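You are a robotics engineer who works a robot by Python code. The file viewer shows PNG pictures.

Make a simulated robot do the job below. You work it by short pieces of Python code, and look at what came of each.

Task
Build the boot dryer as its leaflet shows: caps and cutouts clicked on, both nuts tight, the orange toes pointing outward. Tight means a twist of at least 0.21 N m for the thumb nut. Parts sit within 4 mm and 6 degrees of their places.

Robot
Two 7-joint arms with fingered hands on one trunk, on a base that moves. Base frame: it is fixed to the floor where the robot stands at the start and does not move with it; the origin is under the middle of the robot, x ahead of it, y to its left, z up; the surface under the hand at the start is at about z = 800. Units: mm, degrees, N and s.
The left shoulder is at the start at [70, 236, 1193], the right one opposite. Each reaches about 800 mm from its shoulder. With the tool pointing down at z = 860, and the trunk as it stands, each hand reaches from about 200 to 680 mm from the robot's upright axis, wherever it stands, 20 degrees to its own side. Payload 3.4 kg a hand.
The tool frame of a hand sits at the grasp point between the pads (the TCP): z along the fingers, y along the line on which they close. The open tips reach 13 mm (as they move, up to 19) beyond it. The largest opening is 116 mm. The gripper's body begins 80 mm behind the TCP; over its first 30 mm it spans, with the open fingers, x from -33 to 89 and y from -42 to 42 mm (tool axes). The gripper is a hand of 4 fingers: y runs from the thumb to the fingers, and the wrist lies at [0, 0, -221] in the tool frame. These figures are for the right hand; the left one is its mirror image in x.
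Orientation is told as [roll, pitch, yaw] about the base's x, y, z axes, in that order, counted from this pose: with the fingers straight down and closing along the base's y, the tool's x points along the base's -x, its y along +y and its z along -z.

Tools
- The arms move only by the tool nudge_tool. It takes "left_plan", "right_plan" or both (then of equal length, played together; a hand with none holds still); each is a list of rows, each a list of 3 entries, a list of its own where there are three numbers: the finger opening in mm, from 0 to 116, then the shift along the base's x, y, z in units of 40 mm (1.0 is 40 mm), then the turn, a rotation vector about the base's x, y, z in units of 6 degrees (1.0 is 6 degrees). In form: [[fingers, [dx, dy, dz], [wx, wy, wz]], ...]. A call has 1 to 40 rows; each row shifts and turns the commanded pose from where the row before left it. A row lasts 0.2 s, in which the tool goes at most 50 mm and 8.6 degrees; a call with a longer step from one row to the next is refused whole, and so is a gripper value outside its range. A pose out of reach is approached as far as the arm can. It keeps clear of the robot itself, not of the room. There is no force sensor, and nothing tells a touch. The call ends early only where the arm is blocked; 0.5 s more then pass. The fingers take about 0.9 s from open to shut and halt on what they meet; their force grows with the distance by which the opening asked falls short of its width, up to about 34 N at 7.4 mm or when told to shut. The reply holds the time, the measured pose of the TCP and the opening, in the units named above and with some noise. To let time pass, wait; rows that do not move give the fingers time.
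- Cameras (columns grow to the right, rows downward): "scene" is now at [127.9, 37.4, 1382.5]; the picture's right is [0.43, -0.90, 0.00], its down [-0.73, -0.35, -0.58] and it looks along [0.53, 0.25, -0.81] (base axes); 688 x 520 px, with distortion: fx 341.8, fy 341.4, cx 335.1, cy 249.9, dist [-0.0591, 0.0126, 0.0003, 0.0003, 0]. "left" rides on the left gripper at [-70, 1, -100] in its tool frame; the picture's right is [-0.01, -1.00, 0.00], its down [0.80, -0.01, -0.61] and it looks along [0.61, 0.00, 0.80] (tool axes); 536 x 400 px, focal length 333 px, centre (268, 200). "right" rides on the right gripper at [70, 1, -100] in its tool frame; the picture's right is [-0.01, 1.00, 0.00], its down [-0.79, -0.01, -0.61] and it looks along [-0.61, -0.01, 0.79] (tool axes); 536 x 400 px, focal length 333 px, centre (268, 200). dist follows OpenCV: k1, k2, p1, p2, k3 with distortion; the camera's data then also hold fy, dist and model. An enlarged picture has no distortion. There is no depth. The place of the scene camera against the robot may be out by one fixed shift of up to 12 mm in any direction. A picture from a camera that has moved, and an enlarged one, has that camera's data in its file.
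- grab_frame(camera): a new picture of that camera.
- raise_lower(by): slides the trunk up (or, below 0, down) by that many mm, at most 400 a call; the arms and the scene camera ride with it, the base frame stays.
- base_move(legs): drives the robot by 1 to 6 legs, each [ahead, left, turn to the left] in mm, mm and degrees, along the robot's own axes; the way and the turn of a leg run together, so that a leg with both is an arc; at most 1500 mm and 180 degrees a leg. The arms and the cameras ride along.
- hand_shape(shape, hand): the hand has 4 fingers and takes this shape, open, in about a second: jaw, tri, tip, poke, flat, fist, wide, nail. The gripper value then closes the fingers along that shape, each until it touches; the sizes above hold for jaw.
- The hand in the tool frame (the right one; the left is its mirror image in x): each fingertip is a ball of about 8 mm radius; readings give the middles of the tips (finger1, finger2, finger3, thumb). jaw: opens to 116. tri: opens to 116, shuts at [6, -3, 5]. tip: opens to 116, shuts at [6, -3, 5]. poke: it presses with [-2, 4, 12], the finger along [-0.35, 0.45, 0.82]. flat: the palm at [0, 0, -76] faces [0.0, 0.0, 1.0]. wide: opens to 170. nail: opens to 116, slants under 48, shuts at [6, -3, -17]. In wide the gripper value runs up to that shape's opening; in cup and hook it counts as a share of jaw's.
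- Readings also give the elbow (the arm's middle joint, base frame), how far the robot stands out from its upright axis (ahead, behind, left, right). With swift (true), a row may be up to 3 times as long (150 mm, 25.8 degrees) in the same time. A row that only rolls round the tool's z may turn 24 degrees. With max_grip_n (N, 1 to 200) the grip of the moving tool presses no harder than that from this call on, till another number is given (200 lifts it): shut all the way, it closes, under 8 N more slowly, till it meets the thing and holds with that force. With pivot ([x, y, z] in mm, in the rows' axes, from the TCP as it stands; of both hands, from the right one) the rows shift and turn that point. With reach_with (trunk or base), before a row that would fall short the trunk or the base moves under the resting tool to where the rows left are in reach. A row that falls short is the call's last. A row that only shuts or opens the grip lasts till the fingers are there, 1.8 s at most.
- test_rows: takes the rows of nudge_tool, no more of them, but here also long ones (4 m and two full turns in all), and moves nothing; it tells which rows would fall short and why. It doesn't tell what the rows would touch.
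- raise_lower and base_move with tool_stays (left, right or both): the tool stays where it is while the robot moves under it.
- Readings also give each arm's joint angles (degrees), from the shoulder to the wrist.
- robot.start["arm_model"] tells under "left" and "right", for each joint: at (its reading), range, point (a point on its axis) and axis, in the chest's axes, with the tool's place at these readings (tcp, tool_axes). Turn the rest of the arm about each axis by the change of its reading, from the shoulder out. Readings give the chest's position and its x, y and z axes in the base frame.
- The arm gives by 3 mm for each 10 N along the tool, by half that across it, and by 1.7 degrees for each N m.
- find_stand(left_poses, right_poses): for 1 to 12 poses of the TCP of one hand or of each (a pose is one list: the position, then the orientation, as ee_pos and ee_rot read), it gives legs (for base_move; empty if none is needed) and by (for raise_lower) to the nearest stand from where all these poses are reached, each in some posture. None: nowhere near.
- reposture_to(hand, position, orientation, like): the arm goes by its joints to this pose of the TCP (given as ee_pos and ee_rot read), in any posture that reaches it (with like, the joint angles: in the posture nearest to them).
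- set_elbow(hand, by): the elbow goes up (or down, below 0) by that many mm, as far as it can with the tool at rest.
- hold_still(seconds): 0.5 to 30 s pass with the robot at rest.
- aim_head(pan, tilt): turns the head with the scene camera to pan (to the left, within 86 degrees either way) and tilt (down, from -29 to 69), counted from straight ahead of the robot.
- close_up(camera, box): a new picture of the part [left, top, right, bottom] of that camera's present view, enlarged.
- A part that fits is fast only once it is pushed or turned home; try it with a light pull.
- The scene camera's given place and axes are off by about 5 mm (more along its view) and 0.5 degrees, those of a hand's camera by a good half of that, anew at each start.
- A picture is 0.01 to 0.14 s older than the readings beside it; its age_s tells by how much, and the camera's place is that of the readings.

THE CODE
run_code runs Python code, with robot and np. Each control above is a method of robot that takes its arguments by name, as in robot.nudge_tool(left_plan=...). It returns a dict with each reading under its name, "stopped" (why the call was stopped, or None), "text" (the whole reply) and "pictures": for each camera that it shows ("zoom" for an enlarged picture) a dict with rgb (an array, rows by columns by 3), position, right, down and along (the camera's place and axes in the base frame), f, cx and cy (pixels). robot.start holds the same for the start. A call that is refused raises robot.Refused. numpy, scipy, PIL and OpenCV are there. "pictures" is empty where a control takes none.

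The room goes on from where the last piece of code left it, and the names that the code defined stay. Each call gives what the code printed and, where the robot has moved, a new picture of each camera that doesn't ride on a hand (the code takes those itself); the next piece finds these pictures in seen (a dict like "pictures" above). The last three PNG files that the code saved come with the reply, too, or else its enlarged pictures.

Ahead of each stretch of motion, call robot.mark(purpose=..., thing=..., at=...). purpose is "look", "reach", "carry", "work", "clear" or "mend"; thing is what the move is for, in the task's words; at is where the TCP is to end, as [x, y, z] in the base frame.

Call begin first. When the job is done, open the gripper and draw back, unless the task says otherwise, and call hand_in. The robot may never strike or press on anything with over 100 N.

Request:
begin()

```text
The code runs in /workdir/runs/start0.
t: 0.0
left_ee_pos: [420.4, 407.9, 1083.4]
left_ee_rot: [-0.1, 0.2, 0.0]
left_gripper_width: 115.8
left_shape: jaw
left_fingertips: [[-19.1, 66.2, 4.7], [19.5, 67.3, 5.6], [18.9, -67.1, 5.2], [-18.8, -66.2, 5.2]]
left_joint angles: [64.9, 75.8, -41.0, 103.4, 89.6, -115.1, 114.9]
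left_elbow: [151.7, 497.6, 1176.6]
right_ee_pos: [475.2, -9.1, 1139.4]
right_ee_rot: [-0.1, 0.1, 0.0]
right_gripper_width: 115.9
right_shape: jaw
right_fingertips: [[19.0, 65.9, 5.9], [-19.3, 66.2, 4.8], [-18.7, -65.7, 4.9], [18.7, -65.4, 5.4]]
right_joint angles: [95.9, 9.3, -66.3, 76.1, 89.8, -115.3, -22.1]
right_elbow: [340.7, -255.1, 1230.6]
trunk travel left (down, up): [-700.0, 240.0]
robot x, y, heading: [-1.2, -0.6, 0.2]
stands out: [521.0, 263.0, 565.0, 325.0]
chest position: [3.2, 1.8, 1193.1]
chest axes: [[1.0, 0.0, -0.0027], [0.0, 1.0, -0.0015], [0.0027, 0.0015, 1.0]]
head pan, tilt: [25.5, 54.2]
at 0 s; pictures: scene
```

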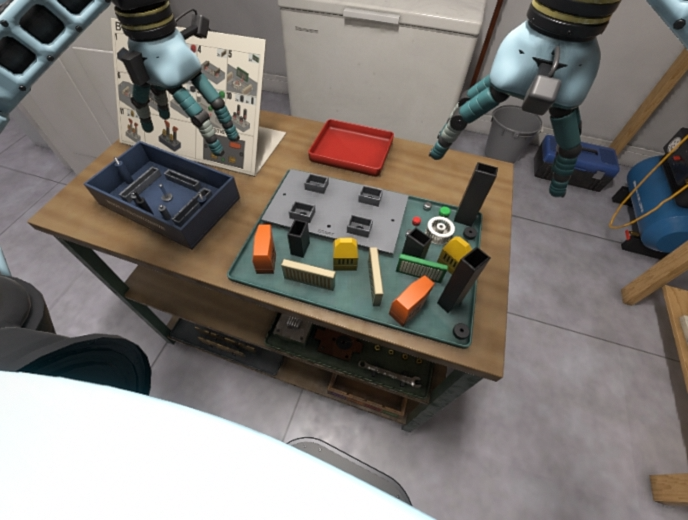

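```python
from PIL import Image
print(robot.start.keys())
print(robot.start['arm_model'])
def save(p,name,scale=1):
    im=Image.fromarray(p['rgb'])
    if scale!=1: im=im.resize((int(im.width*scale),int(im.height*scale)),Image.LANCZOS)
    im.save(name)
r=robot.close_up(camera='scene',box=[100,10,290,190]); z1=r['pictures']['zoom']; save(z1,'z1.png'); print(r['text'])
r=robot.close_up(camera='scene',box=[70,120,260,260]); z2=r['pictures']['zoom']; save(z2,'z2.png')
r=robot.close_up(camera='scene',box=[220,140,510,360]); z3=r['pictures']['zoom']; save(z3,'z3.png')
print({k:(v if k!='rgb' else v.shape) for k,v in z3.items()})
```

```text
dict_keys(['stopped', 'text', 't', 'left_ee_pos', 'left_ee_rot', 'left_gripper_width', 'left_shape', 'left_fingertips', 'left_joint angles', 'left_elbow', 'right_ee_pos', 'right_ee_rot', 'right_gripper_width', 'right_shape', 'right_fingertips', 'right_joint angles', 'right_elbow', 'trunk travel left (down, up)', 'robot x, y, heading', 'stands out', 'chest position', 'chest axes', 'head pan, tilt', 'pictures', 'arm_model'])
{'left': {'at': [64.87, 75.81, -41.03, 103.4, 89.56, -115.12, 114.88], 'range': [[-66.0, 170.0], [-23.0, 147.0], [-147.0, 147.0], [2.0, 144.0], [-164.0, 164.0], [-115.0, 115.0], [-172.0, 172.0]], 'point': [[66.7, 167.4, 0.5], [66.7, 234.3, 0.6], [85.0, 313.9, -7.8], [153.2, 494.9, -15.4], [244.9, 483.8, 26.0], [414.1, 405.0, 114.2], [414.3, 405.1, 59.2]], 'axis': [[0.0, -1.0, -0.0015], [0.4222, -0.0013, 0.9065], [-0.2223, -0.9696, 0.1021], [0.3858, -0.1836, -0.9041], [-0.8196, 0.3818, -0.4273], [-0.4207, -0.9072, -0.0037], [-0.0044, -0.0021, 1.0]], 'slides': [False, False, False, False, False, False, False], 'tcp': [415.0, 405.4, -107.2], 'tool_axes': [[-1.0, 0.0001, -0.0044], [0.0001, 1.0, 0.0021], [0.0044, 0.0021, -1.0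]]}, 'right': {'at': [95.86, 9.33, -66.26, 76.09, 89.77, -115.27, -22.09], 'range': [[-66.0, 170.0], [-23.0, 147.0], [-147.0, 147.0], [2.0, 144.0], [-164.0, 164.0], [-115.0, 115.0], [-172.0, 172.0]], 'point': [[66.7, -171.0, 0.0], [66.7, -237.9, -0.1], [147.2, -251.2, 8.4], [338.1, -256.4, 40.1], [397.6, -185.8, 81.9], [467.4, -13.0, 170.6], [467.6, -12.9, 115.6]], 'axis': [[0.0, -1.0, -0.0015], [0.1048, 0.0015, -0.9945], [0.9813, -0.1624, 0.1032], [-0.1609, -0.3987, 0.9029], [0.3382, 0.8371, 0.4299], [0.9266, -0.3761, 0.0035], [0.0046, 0.0018, -1.0]], 'slides': [False, False, False, False, False, False, False], 'tcp': [468.4, -12.6, -50.8], 'tool_axes': [[-1.0, 0.0, -0.0046], [0.0, 1.0, 0.0018], [0.0046, 0.0018, -1.0]]}}
2.68 times; it has an f, cx and cy of its own
{'position': array([ 127.9,   37.4, 1382.5]), 'right': array([ 4.306e-01, -9.025e-01,  2.000e-04]), 'down': array([-0.7333, -0.35  , -0.583 ]), 'along': array([ 0.5262,  0.2509, -0.8125]), 'f': 784.7, 'cx': 272.9, 'cy': 257.8, 'age_s': 0.048, 'rgb': (516, 688, 3)}
at 0 s; pictures: z1.png, z2.png, z3.png
```

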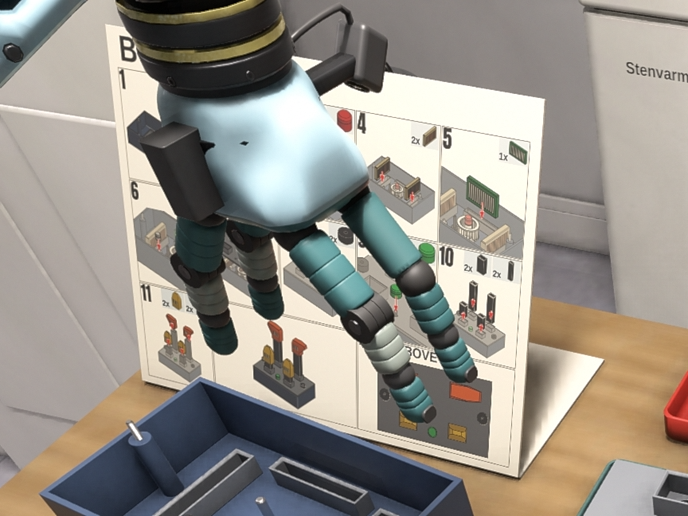

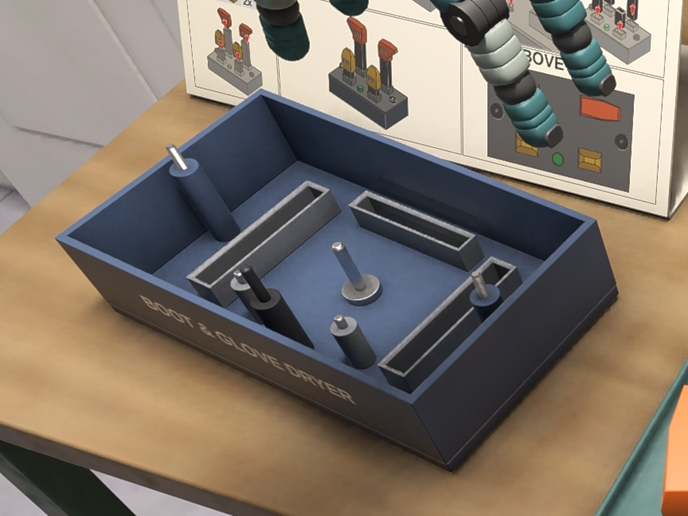

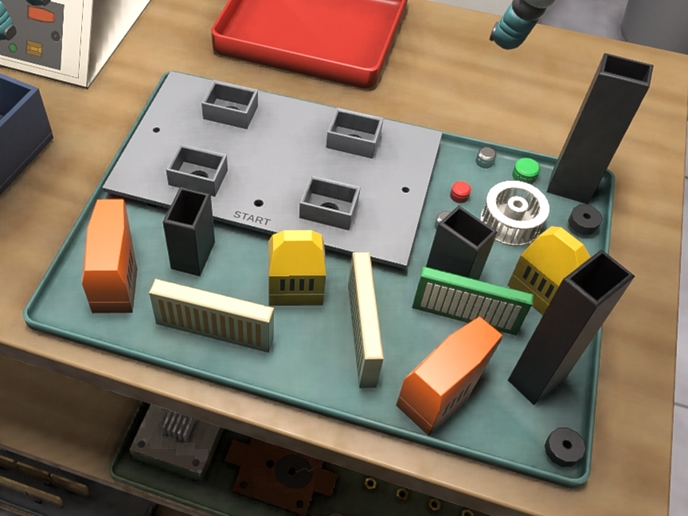

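```python
r=robot.grab_frame(camera='left'); pl=r['pictures']['left']; save(pl,'l.png',2)
print({k:(v if k!='rgb' else v.shape) for k,v in pl.items()})
r=robot.grab_frame(camera='right'); pr=r['pictures']['right']; save(pr,'r.png',2)
print({k:(v if k!='rgb' else v.shape) for k,v in pr.items()})
print({k:(v if k!='rgb' else v.shape) for k,v in robot.start['pictures']['scene'].items()})
```

```text
{'position': array([ 490.7,  408.3, 1183.4]), 'right': array([ 9.8e-03, -1.0e+00,  6.0e-04]), 'down': array([-0.7944, -0.0074,  0.6073]), 'along': array([-0.6073, -0.0065, -0.7944]), 'f': 333.3, 'cx': 268.0, 'cy': 200.0, 'age_s': 0.031, 'rgb': (400, 536, 3)}
{'position': array([ 405.6,   -8.8, 1239.6]), 'right': array([ 9.7e-03,  1.0e+00, -9.0e-04]), 'down': array([ 0.7949, -0.0072,  0.6067]), 'along': array([ 0.6067, -0.0067, -0.7949]), 'f': 333.3, 'cx': 268.0, 'cy': 200.0, 'age_s': 0.035, 'rgb': (400, 536, 3)}
{'position': array([ 127.9,   37.4, 1382.5]), 'right': array([ 4.306e-01, -9.025e-01,  2.000e-04]), 'down': array([-0.7333, -0.35  , -0.583 ]), 'along': array([ 0.5262,  0.2509, -0.8125]), 'f': 341.8, 'cx': 335.1, 'cy': 249.9, 'fy': 341.4, 'dist': array([-0.0591,  0.0126,  0.0003,  0.0003,  0.    ]), 'model': 'radial', 'age_s': 0.048, 'rgb': (520, 688, 3)}
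at 0 s; pictures: l.png, r.png
```

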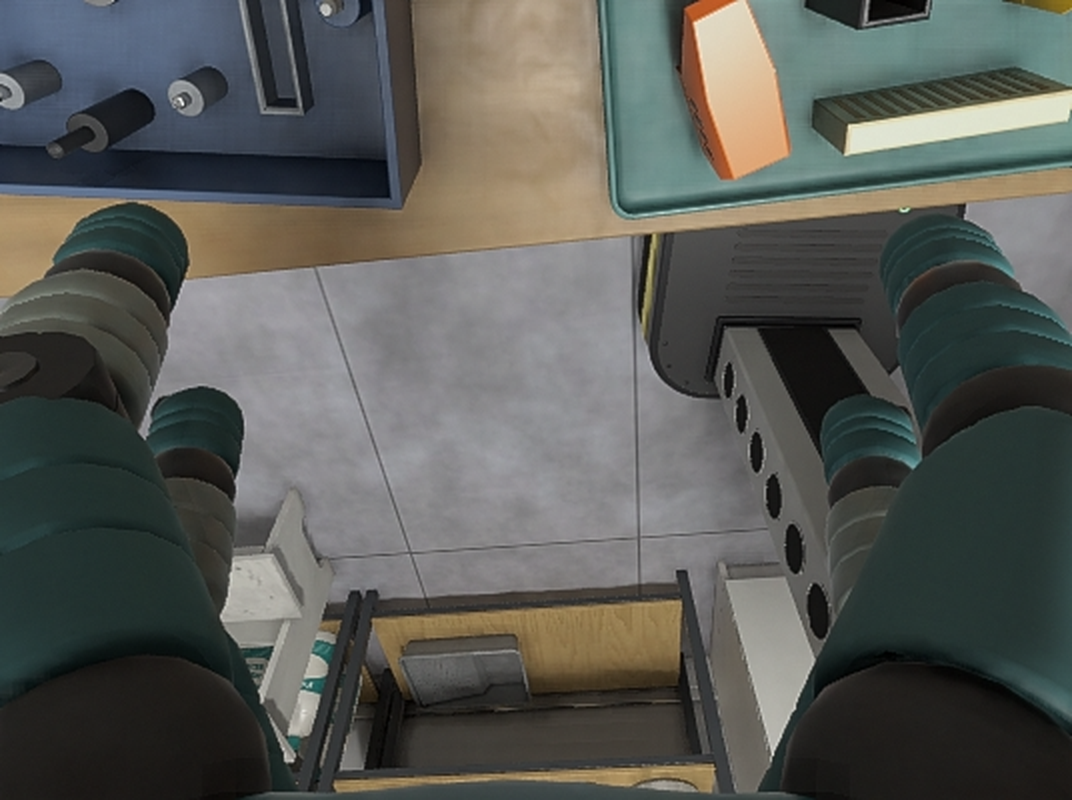

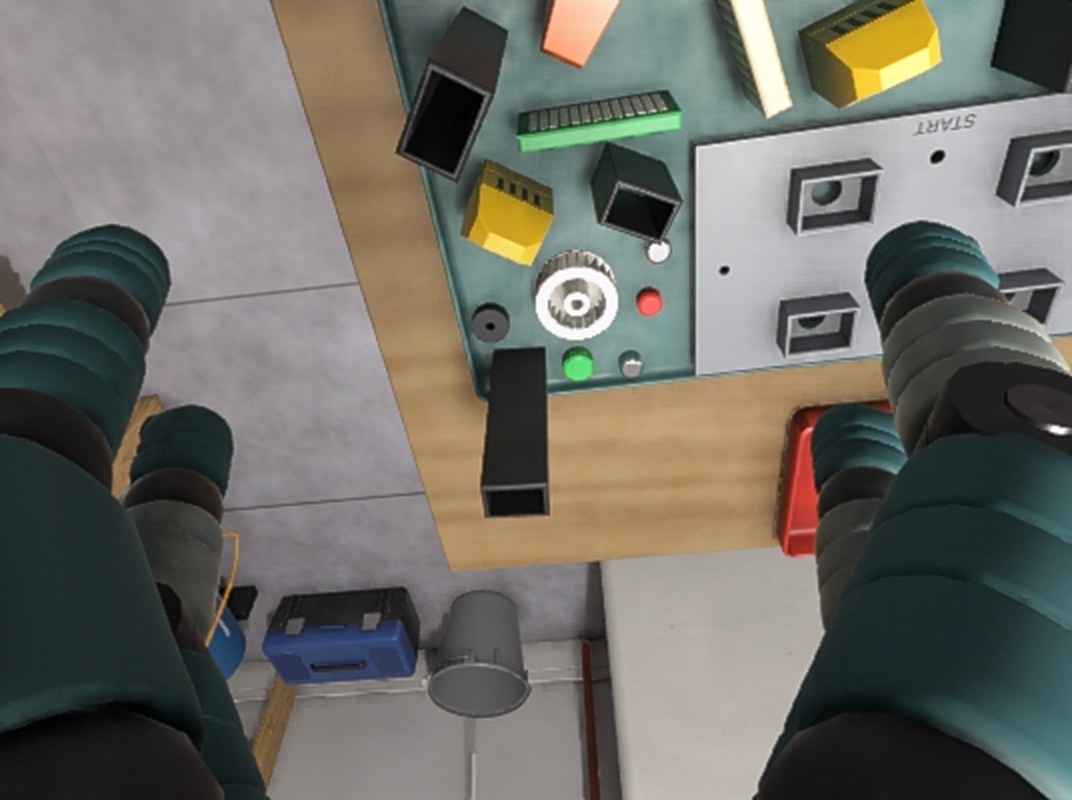

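```python
import cv2, pickle
P={}
def zoom(cam,box,name,scale=1):
    r=robot.close_up(camera=cam,box=box); p=r['pictures']['zoom']; P[name]=p; save(p,name+'.png',scale); return p
def grab(cam,name,scale=2):
    r=robot.grab_frame(camera=cam); p=r['pictures'][cam]; P[name]=p; save(p,name+'.png',scale); return p
def ray(p,u,v):
    if 'dist' in p:
        K=np.array([[p['f'],0,p['cx']],[0,p.get('fy',p['f']),p['cy']],[0,0,1.]])
        x,y=cv2.undistortPoints(np.array([[[u,v]]],float),K,np.array(p['dist'],float))[0,0]
    else:
        x=(u-p['cx'])/p['f']; y=(v-p['cy'])/p['f']
    d=np.array(p['along'])+x*np.array(p['right'])+y*np.array(p['down'])
    return np.array(p['position'],float), d/np.linalg.norm(d)
def onz(p,u,v,z):
    o,d=ray(p,u,v); return o+d*(z-o[2])/d[2]
def proj(p,X):
    X=np.array(X,float)-p['position']
    c=np.array([X@p['right'],X@p['down'],X@p['along']])
    x,y=c[0]/c[2],c[1]/c[2]
    if 'dist' in p:
        k1,k2,p1,p2,k3=p['dist']; r2=x*x+y*y; s=1+k1*r2+k2*r2*r2+k3*r2**3
        x,y=x*s+2*p1*x*y+p2*(r2+2*x*x), y*s+p1*(r2+2*y*y)+2*p2*x*y
    return np.array([p['f']*x+p['cx'],p.get('fy',p['f'])*y+p['cy']])
def tri(*obs):
    A=np.zeros((3,3));b=np.zeros(3);R=[]
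    for p,u,v in obs:
        o,d=ray(p,u,v); M=np.eye(3)-np.outer(d,d); A+=M;b+=M@o;R.append((o,M))
    X=np.linalg.solve(A,b)
    return X,[round(float(np.linalg.norm(M@(X-o))),1) for o,M in R]
P['z1']=z1;P['z2']=z2;P['z3']=z3;P['l0']=pl;P['r0']=pr;P['s0']=robot.start['pictures']['scene']
np.set_printoptions(precision=1,suppress=True)
zoom('scene',[390,180,500,270],'s_small',1.5)
zoom('right',[225,105,355,205],'r_small',1.5)
zoom('scene',[105,150,220,235],'s_box',1.5)
```

```text
at 0 s; pictures: s_small.png, r_small.png, s_box.png
```

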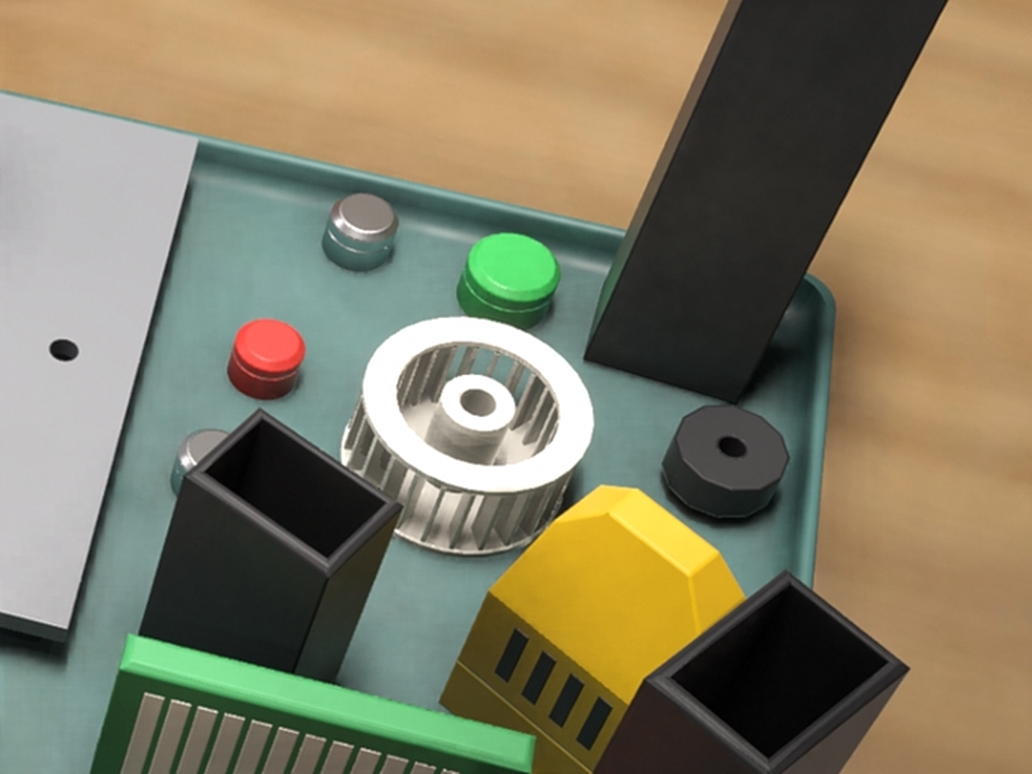

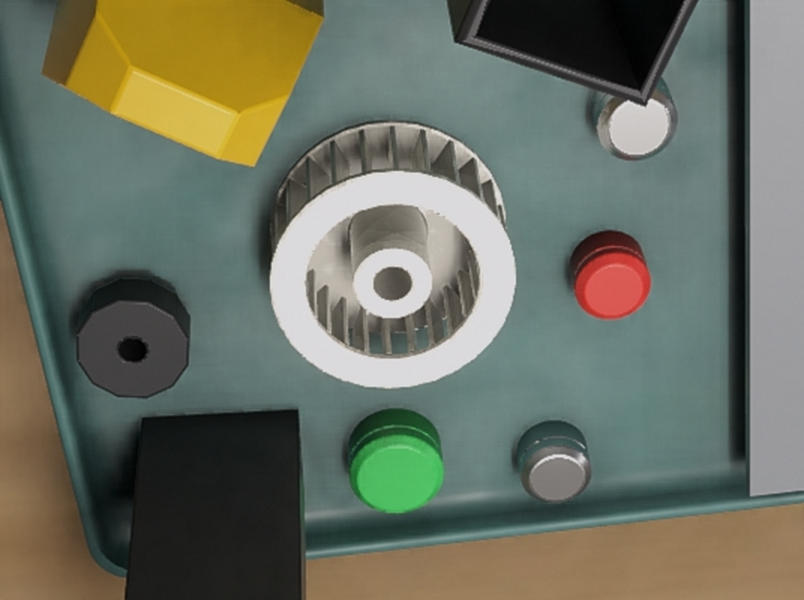

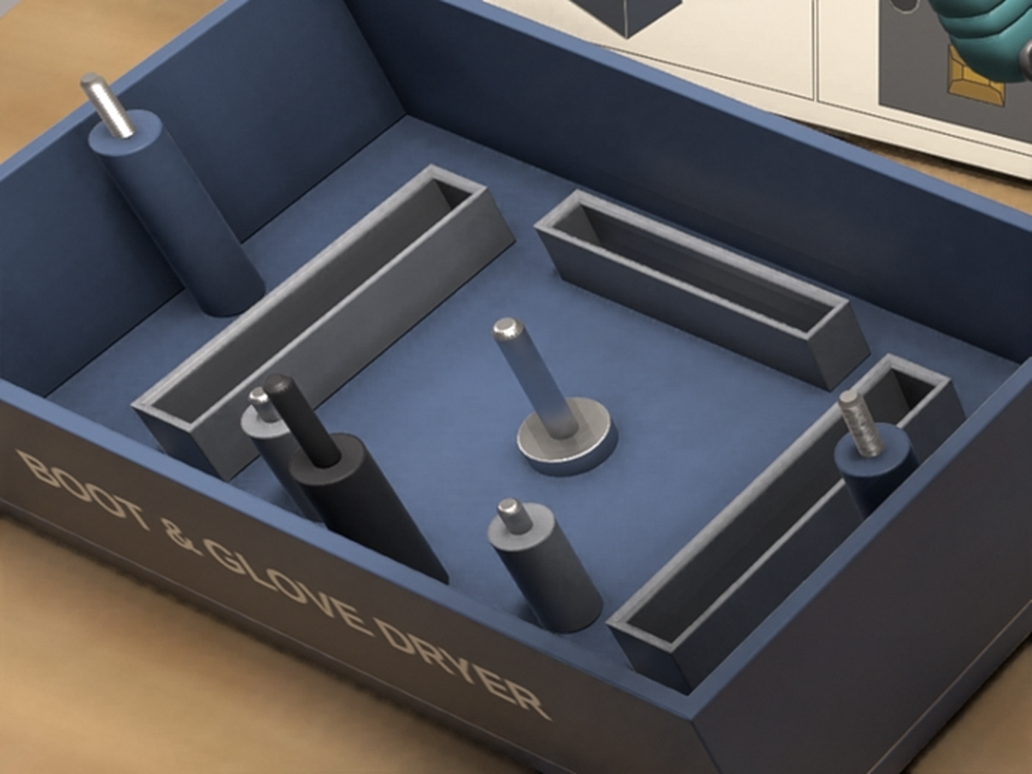

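```python
s=P['s_small'];r_=P['r_small']
pairs={'cut1':((363,214),(556,476)),'green':((513,264),(397,470)),'red':((270,344),(612,286)),'fan':((477,402),(392,283)),'nut1':((732,446),(133,349)),'short1 corner':((261,409),(645,104)),'short1 c2':((402,505),(456,41))}
for k,(a,b) in pairs.items():
    print(k,tri((s,a[0]/1.5,a[1]/1.5),(r_,b[0]/1.5,b[1]/1.5)))
s0=P['s0']
for k,(u,v) in {'tableFL':(28,222),'tableFR':(503,376),'tableBR':(513,163),'trayFL':(230,278),'trayFR':(470,347),'trayBR':(481,212),'leafBL':(119,142),'leafBR':(256,176),'boxFR':(192,250),'boxBR':(239,198)}.items():
    print(k,onz(s0,u,v,800))
zoom('scene',[240,160,420,270],'s_lid',1.5)
zoom('scene',[240,210,400,320],'s_left',1.5)
zoom('scene',[370,220,510,350],'s_right',1.5)
```

```text
cut1 (array([718.7,  72.3, 793.2]), [7.3, 7.3])
green (array([707.1,  29. , 805.3]), [8.0, 8.0])
red (array([655.7,  80.5, 800.5]), [7.2, 7.2])
fan (array([641.5,  25.1, 821.7]), [7.9, 7.9])
nut1 (array([658. , -36.6, 820.8]), [8.3, 8.3])
short1 corner (array([578. ,  71.1, 864.1]), [6.9, 6.9])
short1 c2 (array([561.9,  32.9, 868.7]), [7.6, 7.6])
tableFL [268.8 899.4 800. ]
tableFR [ 390.7 -150.9  800. ]
tableBR [960.5 -83.3 800. ]
trayFL [352.7 376.5 800. ]
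trayFR [417.3 -87.9 800. ]
trayBR [747.4 -40.  800. ]
leafBL [581.1 927.8 800. ]
leafBR [625.5 494.  800. ]
boxFR [374.3 490.9 800. ]
boxBR [543.9 488.2 800. ]
at 0 s; pictures: s_lid.png, s_left.png, s_right.png
```

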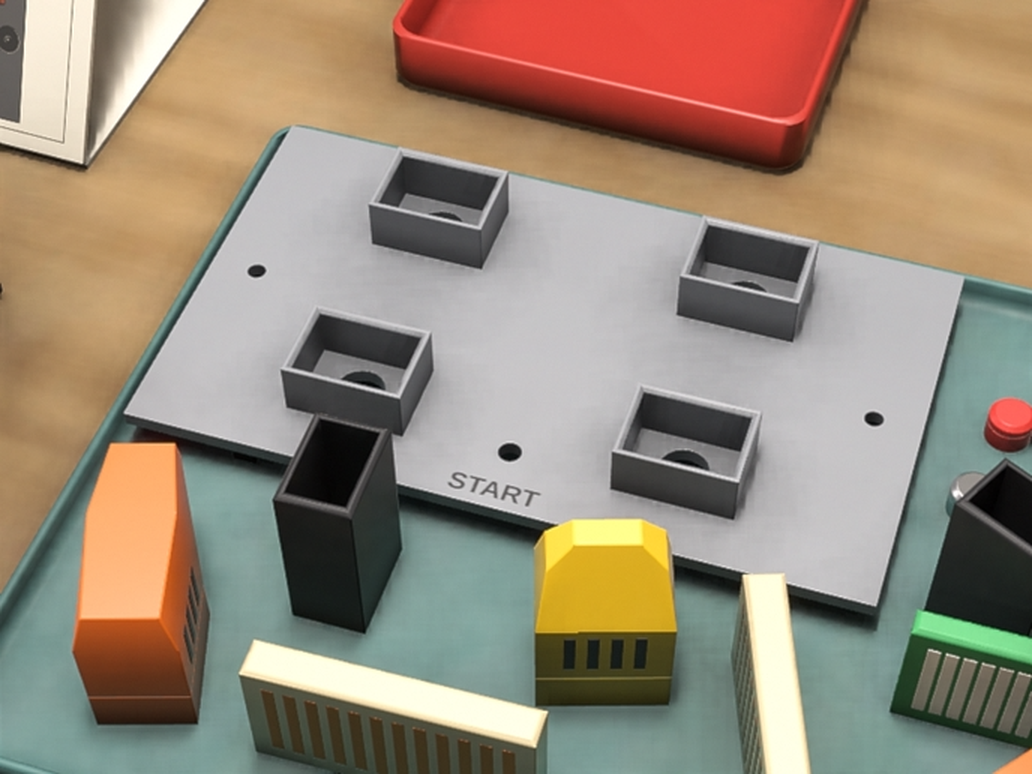

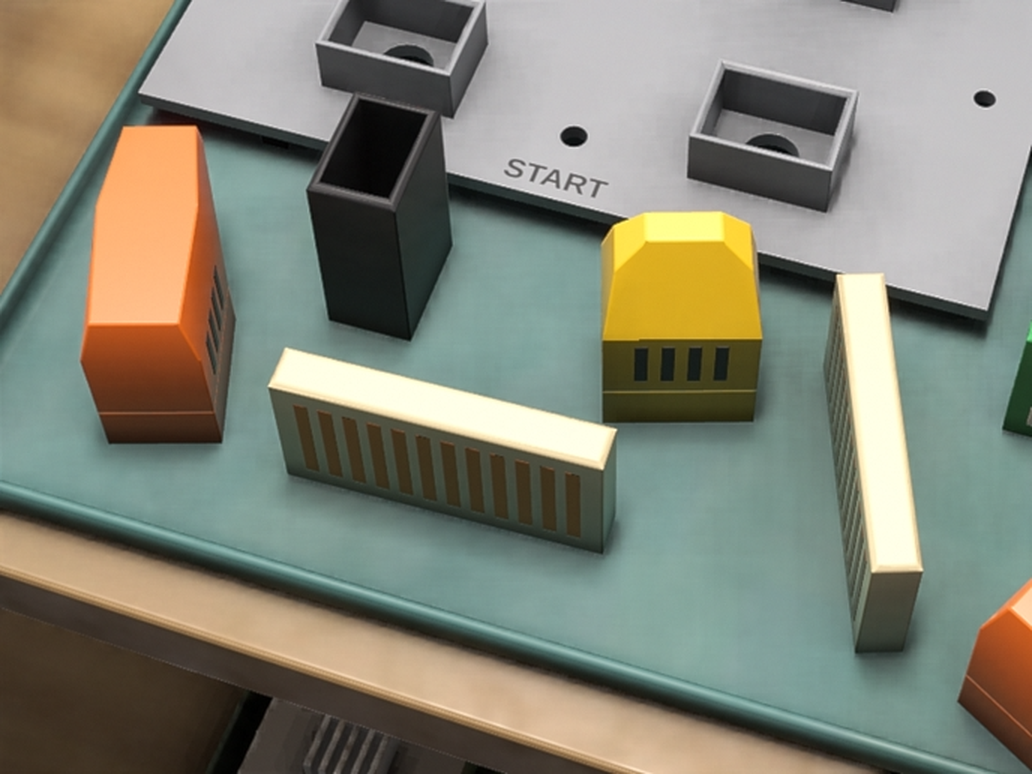

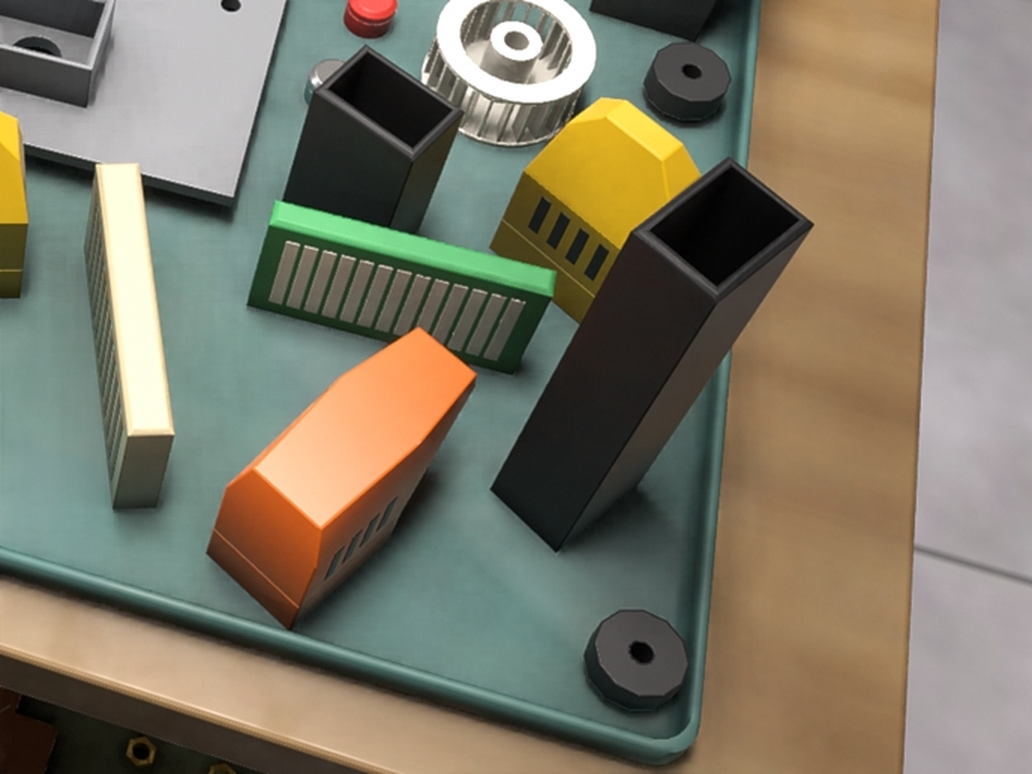

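```python
zoom('right',[190,0,370,135],'r_a',1.5)
zoom('right',[340,0,536,190],'r_b',1.5)
zoom('left',[0,0,220,130],'l_a',1.5)
```

```text
at 0 s; pictures: r_a.png, r_b.png, l_a.png
```

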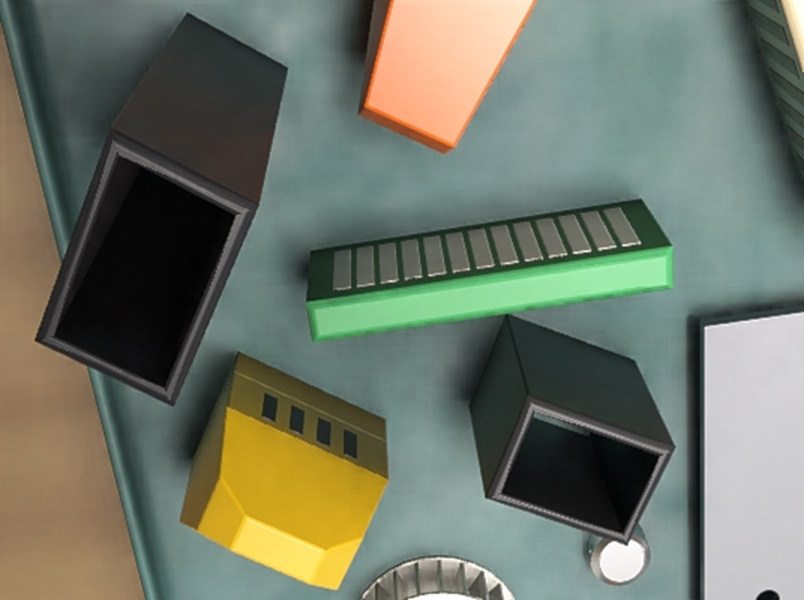

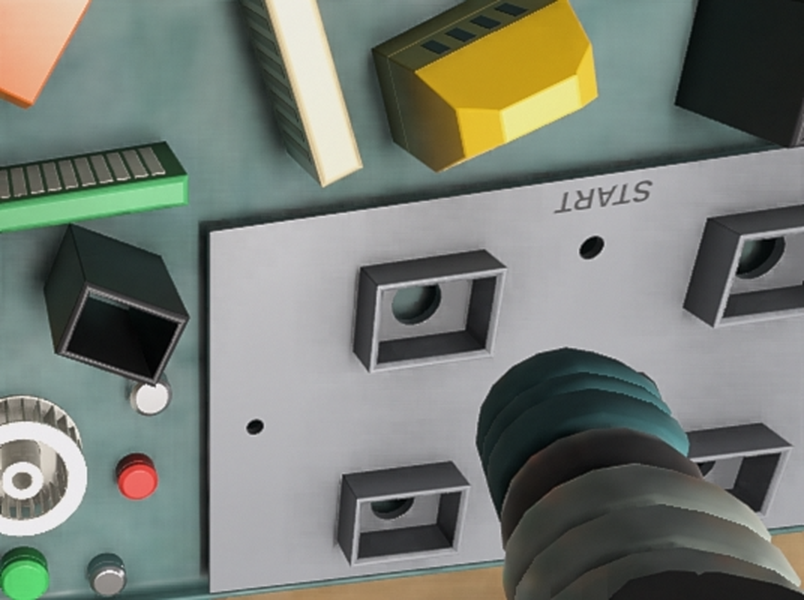

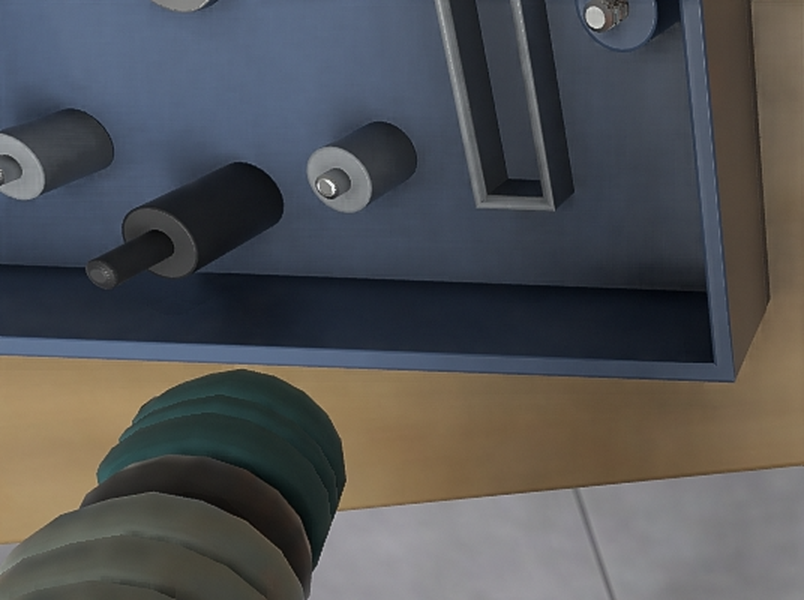

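```python
zoom('left',[290,0,536,130],'l_b',1.5)
zoom('scene',[410,60,610,210],'s_rh',1.5)
zoom('scene',[110,70,260,180],'s_lh',1.5)
```

```text
at 0 s; pictures: l_b.png, s_rh.png, s_lh.png
```

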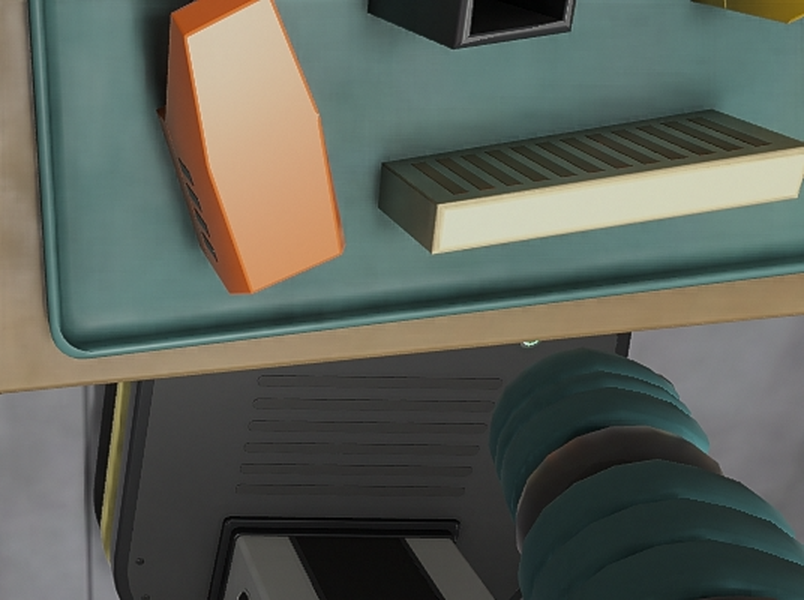

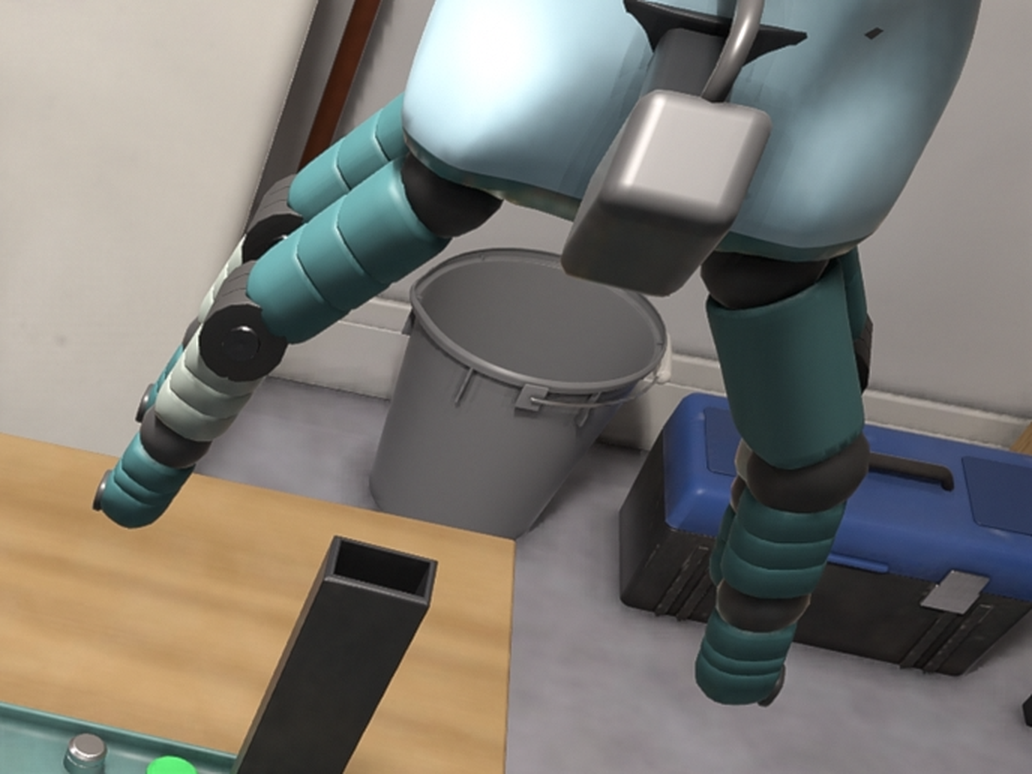

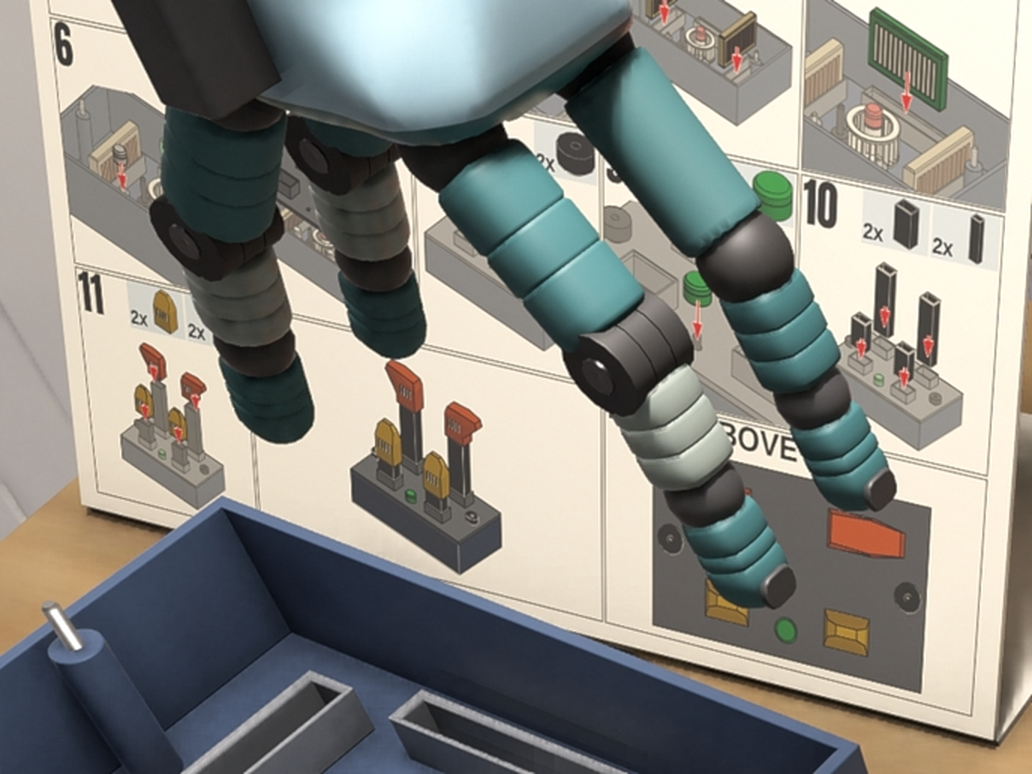

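```python
from scipy.spatial.transform import Rotation as Rot
from scipy.optimize import least_squares
CAM={}  # picture name -> camera
for n in P: CAM[n]='scene' if n[0] in 'sz' else ('left' if n[0]=='l' else 'right')
SC={n:1.5 for n in P}; SC.update({'r0':2,'l0':2,'s0':1,'z1':1,'z2':1,'z3':1})
def px(n,u,v): 
    s=SC[n]; return ((u+0.5)/s-0.5,(v+0.5)/s-0.5)
OBS={
'lidFR':[('s_lid',877,606),('r_b',210,232)],
'holeR':[('s_lid',873,419),('r_b',255,426)],
'holeS':[('s_lid',510,452),('r_b',592,247)],
'sFR_FL':[('s_lid',612,451),('r_b',507,267)],
'sFR_FR':[('s_lid',738,481),('r_b',377,288)],
'sFR_BR':[('s_lid',762,411),('r_b',370,372)],
'sFR_BL':[('s_lid',640,384),('r_b',493,355)],
'sBR_FL':[('s_lid',679,276),('r_b',470,488)],
'sBR_FR':[('s_lid',799,302),('r_b',357,502)],
'sBR_BR':[('s_lid',819,240),('r_b',352,565)],
'sBR_BL':[('s_lid',705,215),('r_b',457,550)],
'h2BL':[('s_left',837,274),('r_b',362,167)],
'h2BR':[('s_left',883,274),('r_b',323,186)],
'fBL':[('s_right',277,201),('r_a',672,288)],
'fBR':[('s_right',555,270),('r_a',314,340)],
't1a':[('s_right',730,157),('r_a',173,405)],
't1b':[('s_right',814,224),('r_a',37,341)],
't1c':[('s_right',718,300),('r_a',113,130)],
't1d':[('s_right',634,232),('r_a',258,204)],
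't1d0':[('s_right',491,489),('r_a',288,68)],
't1c0':[('s_right',557,551),('r_a',188,13)],
't2BL':[('s_rh',334,536),('r0',549,514)],
't2BR':[('s_rh',437,561),('r0',484,517)],
't2FR':[('s_rh',429,604),('r0',482,487)],
't2FL':[('s_rh',326,578),('r0',549,485)],
'tabBR':[('s_rh',515,541),('r0',451,571)],
'cut1':[('s_small',363,214),('r_small',556,476)],
'green':[('s_small',513,264),('r_small',397,470)],
'red':[('s_small',270,344),('r_small',612,286)],
'fan':[('s_small',477,402),('r_small',392,283)],
'nut1':[('s_small',732,446),('r_small',133,349)],
'sh1BL':[('s_small',261,409),('r_small',645,104)],
'sh1BR':[('s_small',402,505),('r_small',456,41)],
'pinCR':[('s_box',508,506),('l_a',326,186)],
'pinS':[('s_box',277,383),('l_a',102,274)],
'studR':[('s_box',850,397),('l_a',596,17)],
'slotR_FL':[('s_box',607,624),('l_a',477,208)],
'slotR_FR':[('s_box',672,656),('l_a',555,210)],
'boxFR':[('s_box',692,719),('l_a',734,380)],
'h1FL':[('s_left',268,387),('l_b',433,253)],
'h1BL':[('s_left',287,348),('l_b',438,204)],
'h1FR':[('s_left',604,469),('l_b',797,198)],
'sh2FL':[('s_left',307,190),('l_b',457,48)],
'sh2FR':[('s_left',394,207),('l_b',571,30)],
}
def corr(p,c):
    # c: 3 shift (camera axes), 3 rotvec deg (camera axes)
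    A=np.array([p['right'],p['down'],p['along']],float).T
    U,_,Vt=np.linalg.svd(A);A=U@Vt
    q=dict(p); q['position']=np.array(p['position'],float)+A@c[:3]
    B=A@Rot.from_rotvec(np.radians(c[3:6])).as_matrix()
    q['right'],q['down'],q['along']=B.T
    return q
for n in ['s0','s_small','s_lid','r_a','r0']: print(n,P[n]['position'],P[n]['along']*100,P[n]['f'],P[n]['cx'],P[n]['cy'])
def toolR(rot): return Rot.from_euler('xyz',rot,degrees=True).as_matrix()@np.diag([-1,1,-1.])
st=robot.start
def tipw(r,h,i): return np.array(r[h+'_ee_pos'])+toolR(r[h+'_ee_rot'])@np.array(r[h+'_fingertips'][i])
for h,n in (('right','s_rh'),('left','s_lh'),('right','r0'),('left','l0')):
    print(h,n,[ (proj(P[n],tipw(st,h,i))*SC[n]).round() for i in range(4)])
```

```text
s0 [ 127.9   37.4 1382.5] [ 52.6  25.1 -81.2] 341.8 335.1 249.9
s_small [ 127.9   37.4 1382.5] [ 52.6  25.1 -81.2] 1927.8 -283.3 400.8
s_lid [ 127.9   37.4 1382.5] [ 52.6  25.1 -81.2] 1295.4 363.6 391.8
r_a [ 405.6   -8.8 1239.6] [ 60.7  -0.7 -79.5] 987.6 232.4 592.6
r0 [ 405.6   -8.8 1239.6] [ 60.7  -0.7 -79.5] 333.3 268.0 200.0
right s_rh [array([175., 522.]), array([216., 424.]), array([805., 585.]), array([792., 695.])]
left s_lh [array([413., 354.]), array([292., 446.]), array([780., 609.]), array([881., 507.])]
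right r0 [array([921., 257.]), array([861., 431.]), array([221., 434.]), array([159., 267.])]
left l0 [array([148., 263.]), array([208., 432.]), array([857., 437.]), array([918., 270.])]
at 0 s; pictures: none, as the robot has not moved
```

```python
KNOWN=[('s_rh',133,497,tipw(st,'right',0)),('s_rh',733,672,tipw(st,'right',3)),
('s_lh',385,322,tipw(st,'left',0)),('s_lh',273,402,tipw(st,'left',1)),('s_lh',745,570,tipw(st,'left',2)),('s_lh',853,475,tipw(st,'left',3))]
C={'scene':np.zeros(6),'left':np.zeros(6),'right':np.zeros(6)}
def cp(n): return corr(P[n],C[CAM[n]])
def T(*obs): return tri(*[(cp(n),*px(n,u,v)) for n,u,v in obs])
def Z(n,u,v,z): return onz(cp(n),*px(n,u,v),z)
def PR(n,X): return (proj(cp(n),X)+0.5)*SC[n]-0.5
def solve():
    def res(x):
        c={'scene':x[:6],'left':x[6:12],'right':x[12:18]}
        Q={n:corr(P[n],c[CAM[n]]) for n in set(o[0] for v in OBS.values() for o in v)|set(k[0] for k in KNOWN)}
        out=[x[:3]/8,x[3:6]/0.5,x[6:9]/2.5,x[9:12]/0.3,x[12:15]/2.5,x[15:18]/0.3]
        for k,ob in OBS.items():
            rs=[ray(Q[n],*px(n,u,v)) for n,u,v in ob]
            A=sum(np.eye(3)-np.outer(d,d) for o,d in rs); b=sum((np.eye(3)-np.outer(d,d))@o for o,d in rs)
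            X=np.linalg.solve(A,b)
            for o,d in rs: out.append((np.eye(3)-np.outer(d,d))@(X-o)/0.5)
        for n,u,v,X in KNOWN:
            o,d=ray(Q[n],*px(n,u,v)); out.append((np.eye(3)-np.outer(d,d))@(X-o)/2.0)
        return np.concatenate(out)
    s=least_squares(res,np.concatenate([C['scene'],C['left'],C['right']]),loss='soft_l1')
    C['scene'],C['left'],C['right']=s.x[:6],s.x[6:12],s.x[12:]
    print({k:np.round(v,2).tolist() for k,v in C.items()},s.cost)
solve()
for k,ob in OBS.items(): print(k,T(*ob))
for n,u,v,X in KNOWN: print(PR(n,X),u,v)
```

```text
{'scene': [7.15, 6.54, -6.52, -0.19, 0.24, -0.25], 'left': [-0.46, 0.15, 3.16, -0.04, -0.1, 0.04], 'right': [2.52, -3.31, 0.83, 0.03, 0.07, -0.28]} 14.25737860942565
lidFR (array([525.3,  87.4, 827.7]), [0.0, 0.0])
holeR (array([606.3, 118.1, 826.7]), [0.1, 0.1])
holeS (array([531.2, 233.3, 828.6]), [0.1, 0.1])
sFR_FL (array([531.8, 192.8, 849.5]), [0.2, 0.2])
sFR_FR (array([539.8, 147.6, 848.2]), [0.1, 0.1])
sFR_BR (array([571.8, 151.7, 850.5]), [0.0, 0.0])
sFR_BL (array([564.9, 197. , 850.2]), [0.4, 0.4])
sBR_FL (array([625.5, 207.3, 845.9]), [0.4, 0.4])
sBR_FR (array([631. , 160.3, 847.8]), [0.5, 0.5])
sBR_BR (array([660.5, 163.8, 852.2]), [0.0, 0.0])
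sBR_BL (array([653.4, 208.2, 852.1]), [0.6, 0.6])
h2BL (array([494.6, 128.4, 859.8]), [0.2, 0.2])
h2BR (array([500.6, 116.3, 860. ]), [0.0, 0.0])
fBL (array([506.5,  70.9, 859.7]), [0.1, 0.1])
fBR (array([518.2, -16.4, 861.3]), [0.2, 0.2])
t1a (array([500.8, -41. , 957.5]), [0.0, 0.0])
t1b (array([488.8, -65.2, 957.3]), [0.0, 0.0])
t1c (array([453.3, -47.4, 959.1]), [0.0, 0.0])
t1d (array([465.2, -23.4, 958.3]), [0.1, 0.1])
t1d0 (array([465.7, -23.3, 811.1]), [0.0, 0.0])
t1c0 (array([453.4, -47.8, 811.8]), [0.0, 0.0])
t2BL (array([704.2,  -0.6, 956.7]), [0.4, 0.4])
t2BR (array([704.3, -39.7, 958.8]), [0.7, 0.7])
t2FR (array([680.3, -40.6, 957.3]), [0.2, 0.2])
t2FL (array([678.8,  -1.9, 956.9]), [0.8, 0.8])
tabBR (array([955.5, -98.1, 800.5]), [0.2, 0.2])
cut1 (array([692. ,  63.5, 819.6]), [0.2, 0.2])
green (array([686. ,  22.9, 825.5]), [0.2, 0.2])
red (array([636.8,  72. , 820.6]), [0.0, 0.0])
fan (array([627.7,  19.2, 835.2]), [0.1, 0.1])
nut1 (array([651.2, -41.6, 824.7]), [0.0, 0.0])
sh1BL (array([565. ,  63.5, 878.1]), [0.1, 0.1])
sh1BR (array([552.4,  26.9, 877.9]), [0.1, 0.1])
pinCR (array([409.1, 574.4, 851. ]), [0.1, 0.1])
pinS (array([397.3, 616.6, 885.4]), [0.1, 0.1])
studR (array([451.7, 488.8, 887.7]), [0.0, 0.0])
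slotR_FL (array([399.3, 544.5, 831.8]), [0.2, 0.2])
slotR_FR (array([398.7, 523.8, 830.9]), [0.1, 0.1])
boxFR (array([366.6, 472.4, 869.9]), [0.2, 0.2])
h1FL (array([389.2, 260.5, 856.6]), [0.2, 0.2])
h1BL (array([403. , 262.8, 856.4]), [0.1, 0.1])
h1FR (array([405.8, 162.1, 857.5]), [0.1, 0.1])
sh2FL (array([444.6, 277.5, 874.9]), [0.3, 0.3])
sh2FR (array([449.1, 251.1, 876.1]), [0.0, 0.0])
[130.5 498.7] 133 497
[729.6 669.8] 733 672
[387.2 321.6] 385 322
[266.1 411.5] 273 402
[748.8 574.6] 745 570
[850.1 475.5] 853 475
at 0 s; pictures: none, as the robot has not moved
```

```python
for k,(u,v) in {'FL':(55,238),'BL':(262,88),'BR':(598,217),'FR':(413,405)}.items(): print('box',k,Z('z2',u,v,870))
print('box bottom FR',Z('z2',452,470,800),Z('z2',618,293,800))
for k,(u,v,z) in {'studL':(92,79,887.7),'studR':(850,397,887.7),'studR base':(873,450,870),'shaft':(508,325,850),'shaftbase':(564,432,815),'pinCL':(260,393,851),'pinCR':(508,506,851),
 'slotL FL':(131,405,831.5),'slotL FR':(191,432,831.5),'slotL BR':(487,186,831.5),'slotL BL':(432,164,831.5),
 'slotR FL':(607,624,831.5),'slotR FR':(672,656,831.5),'slotR BR':(952,378,831.5),'slotR BL':(890,353,831.5),
 'slotF FL':(534,225,831.5),'slotF FR':(808,339,831.5),'slotF BR':(849,298,831.5),'slotF BL':(578,189,831.5),'floor BL':(407,115,806)}.items(): print(k,Z('s_box',u,v,z))
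for k,(u,v) in {'tableFL':(28,222),'tableFR':(503,376),'tableBR':(513,163),'trayFL':(230,278),'trayFR':(470,347),'trayBR':(481,212),'leafBL':(119,142),'leafBR':(256,176)}.items():
    print(k,Z('s0',u,v,800))
print('table edge',Z('l0',318,267,800),Z('l0',1060,193,800))
print('base', Z('l0',650,300,250),Z('l0',905,210,250),Z('l0',650,300,150),Z('l0',905,210,150))
print('legs',Z('s0',407,430,0),Z('s0',170,343,0),'shelf',Z('s0',128,293,400),Z('s0',278,352,400))
zoom('scene',[30,200,520,520],'s_under',1.5); CAM['s_under']='scene';SC['s_under']=1.5
```

```text
box FL [374.  760.9 870. ]
box BL [543.8 755.7 870. ]
box BR [538.  467.7 870. ]
box FR [366.1 470.9 870. ]
box bottom FR [369.5 475.9 800. ] [537.8 471.  800. ]
studL [458.3 739.5 887.7]
studR [451.8 488.7 887.7]
studR base [451.5 488.7 870. ]
shaft [458.9 620.5 850. ]
shaftbase [455.8 617.  815. ]
pinCL [411.6 658.7 851. ]
pinCR [409.  574.6 851. ]
slotL FL [404.1 708.9 831.5]
slotL FR [403.7 687.3 831.5]
slotL BR [510.8 685.4 831.5]
slotL BL [511.1 705.8 831.5]
slotR FL [399.6 544.7 831.5]
slotR FR [398.4 523.2 831.5]
slotR BR [506.5 521.2 831.5]
slotR BL [506.9 542.  831.5]
slotF FL [504.2 662.4 831.5]
slotF FR [501.5 565.1 831.5]
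slotF BR [519.  565.4 831.5]
slotF BL [521.  661.7 831.5]
floor BL [542.6 759.5 806. ]
tableFL [261.4 878.6 800. ]
tableFR [ 386.7 -165.9  800. ]
tableBR [958.1 -97.1 800. ]
trayFL [346.6 361.9 800. ]
trayFR [ 413.2 -102.4  800. ]
trayBR [744. -54. 800.]
leafBL [571.  906.7 800. ]
leafBR [618.1 478.7 800. ]
table edge [300.8 543.7 800. ] [351.5 103.5 800. ]
base [-22.9 225.9 250. ] [ 126.7 -125.6  250. ] [-77.8 206.2 150. ] [  87.8 -183.   150. ]
legs [ 398.8 -142.5    0. ] [278.1 863.1   0. ] shelf [303.  863.4 400. ] [353.6 316.  400. ]
at 0 s; pictures: s_under.png
```

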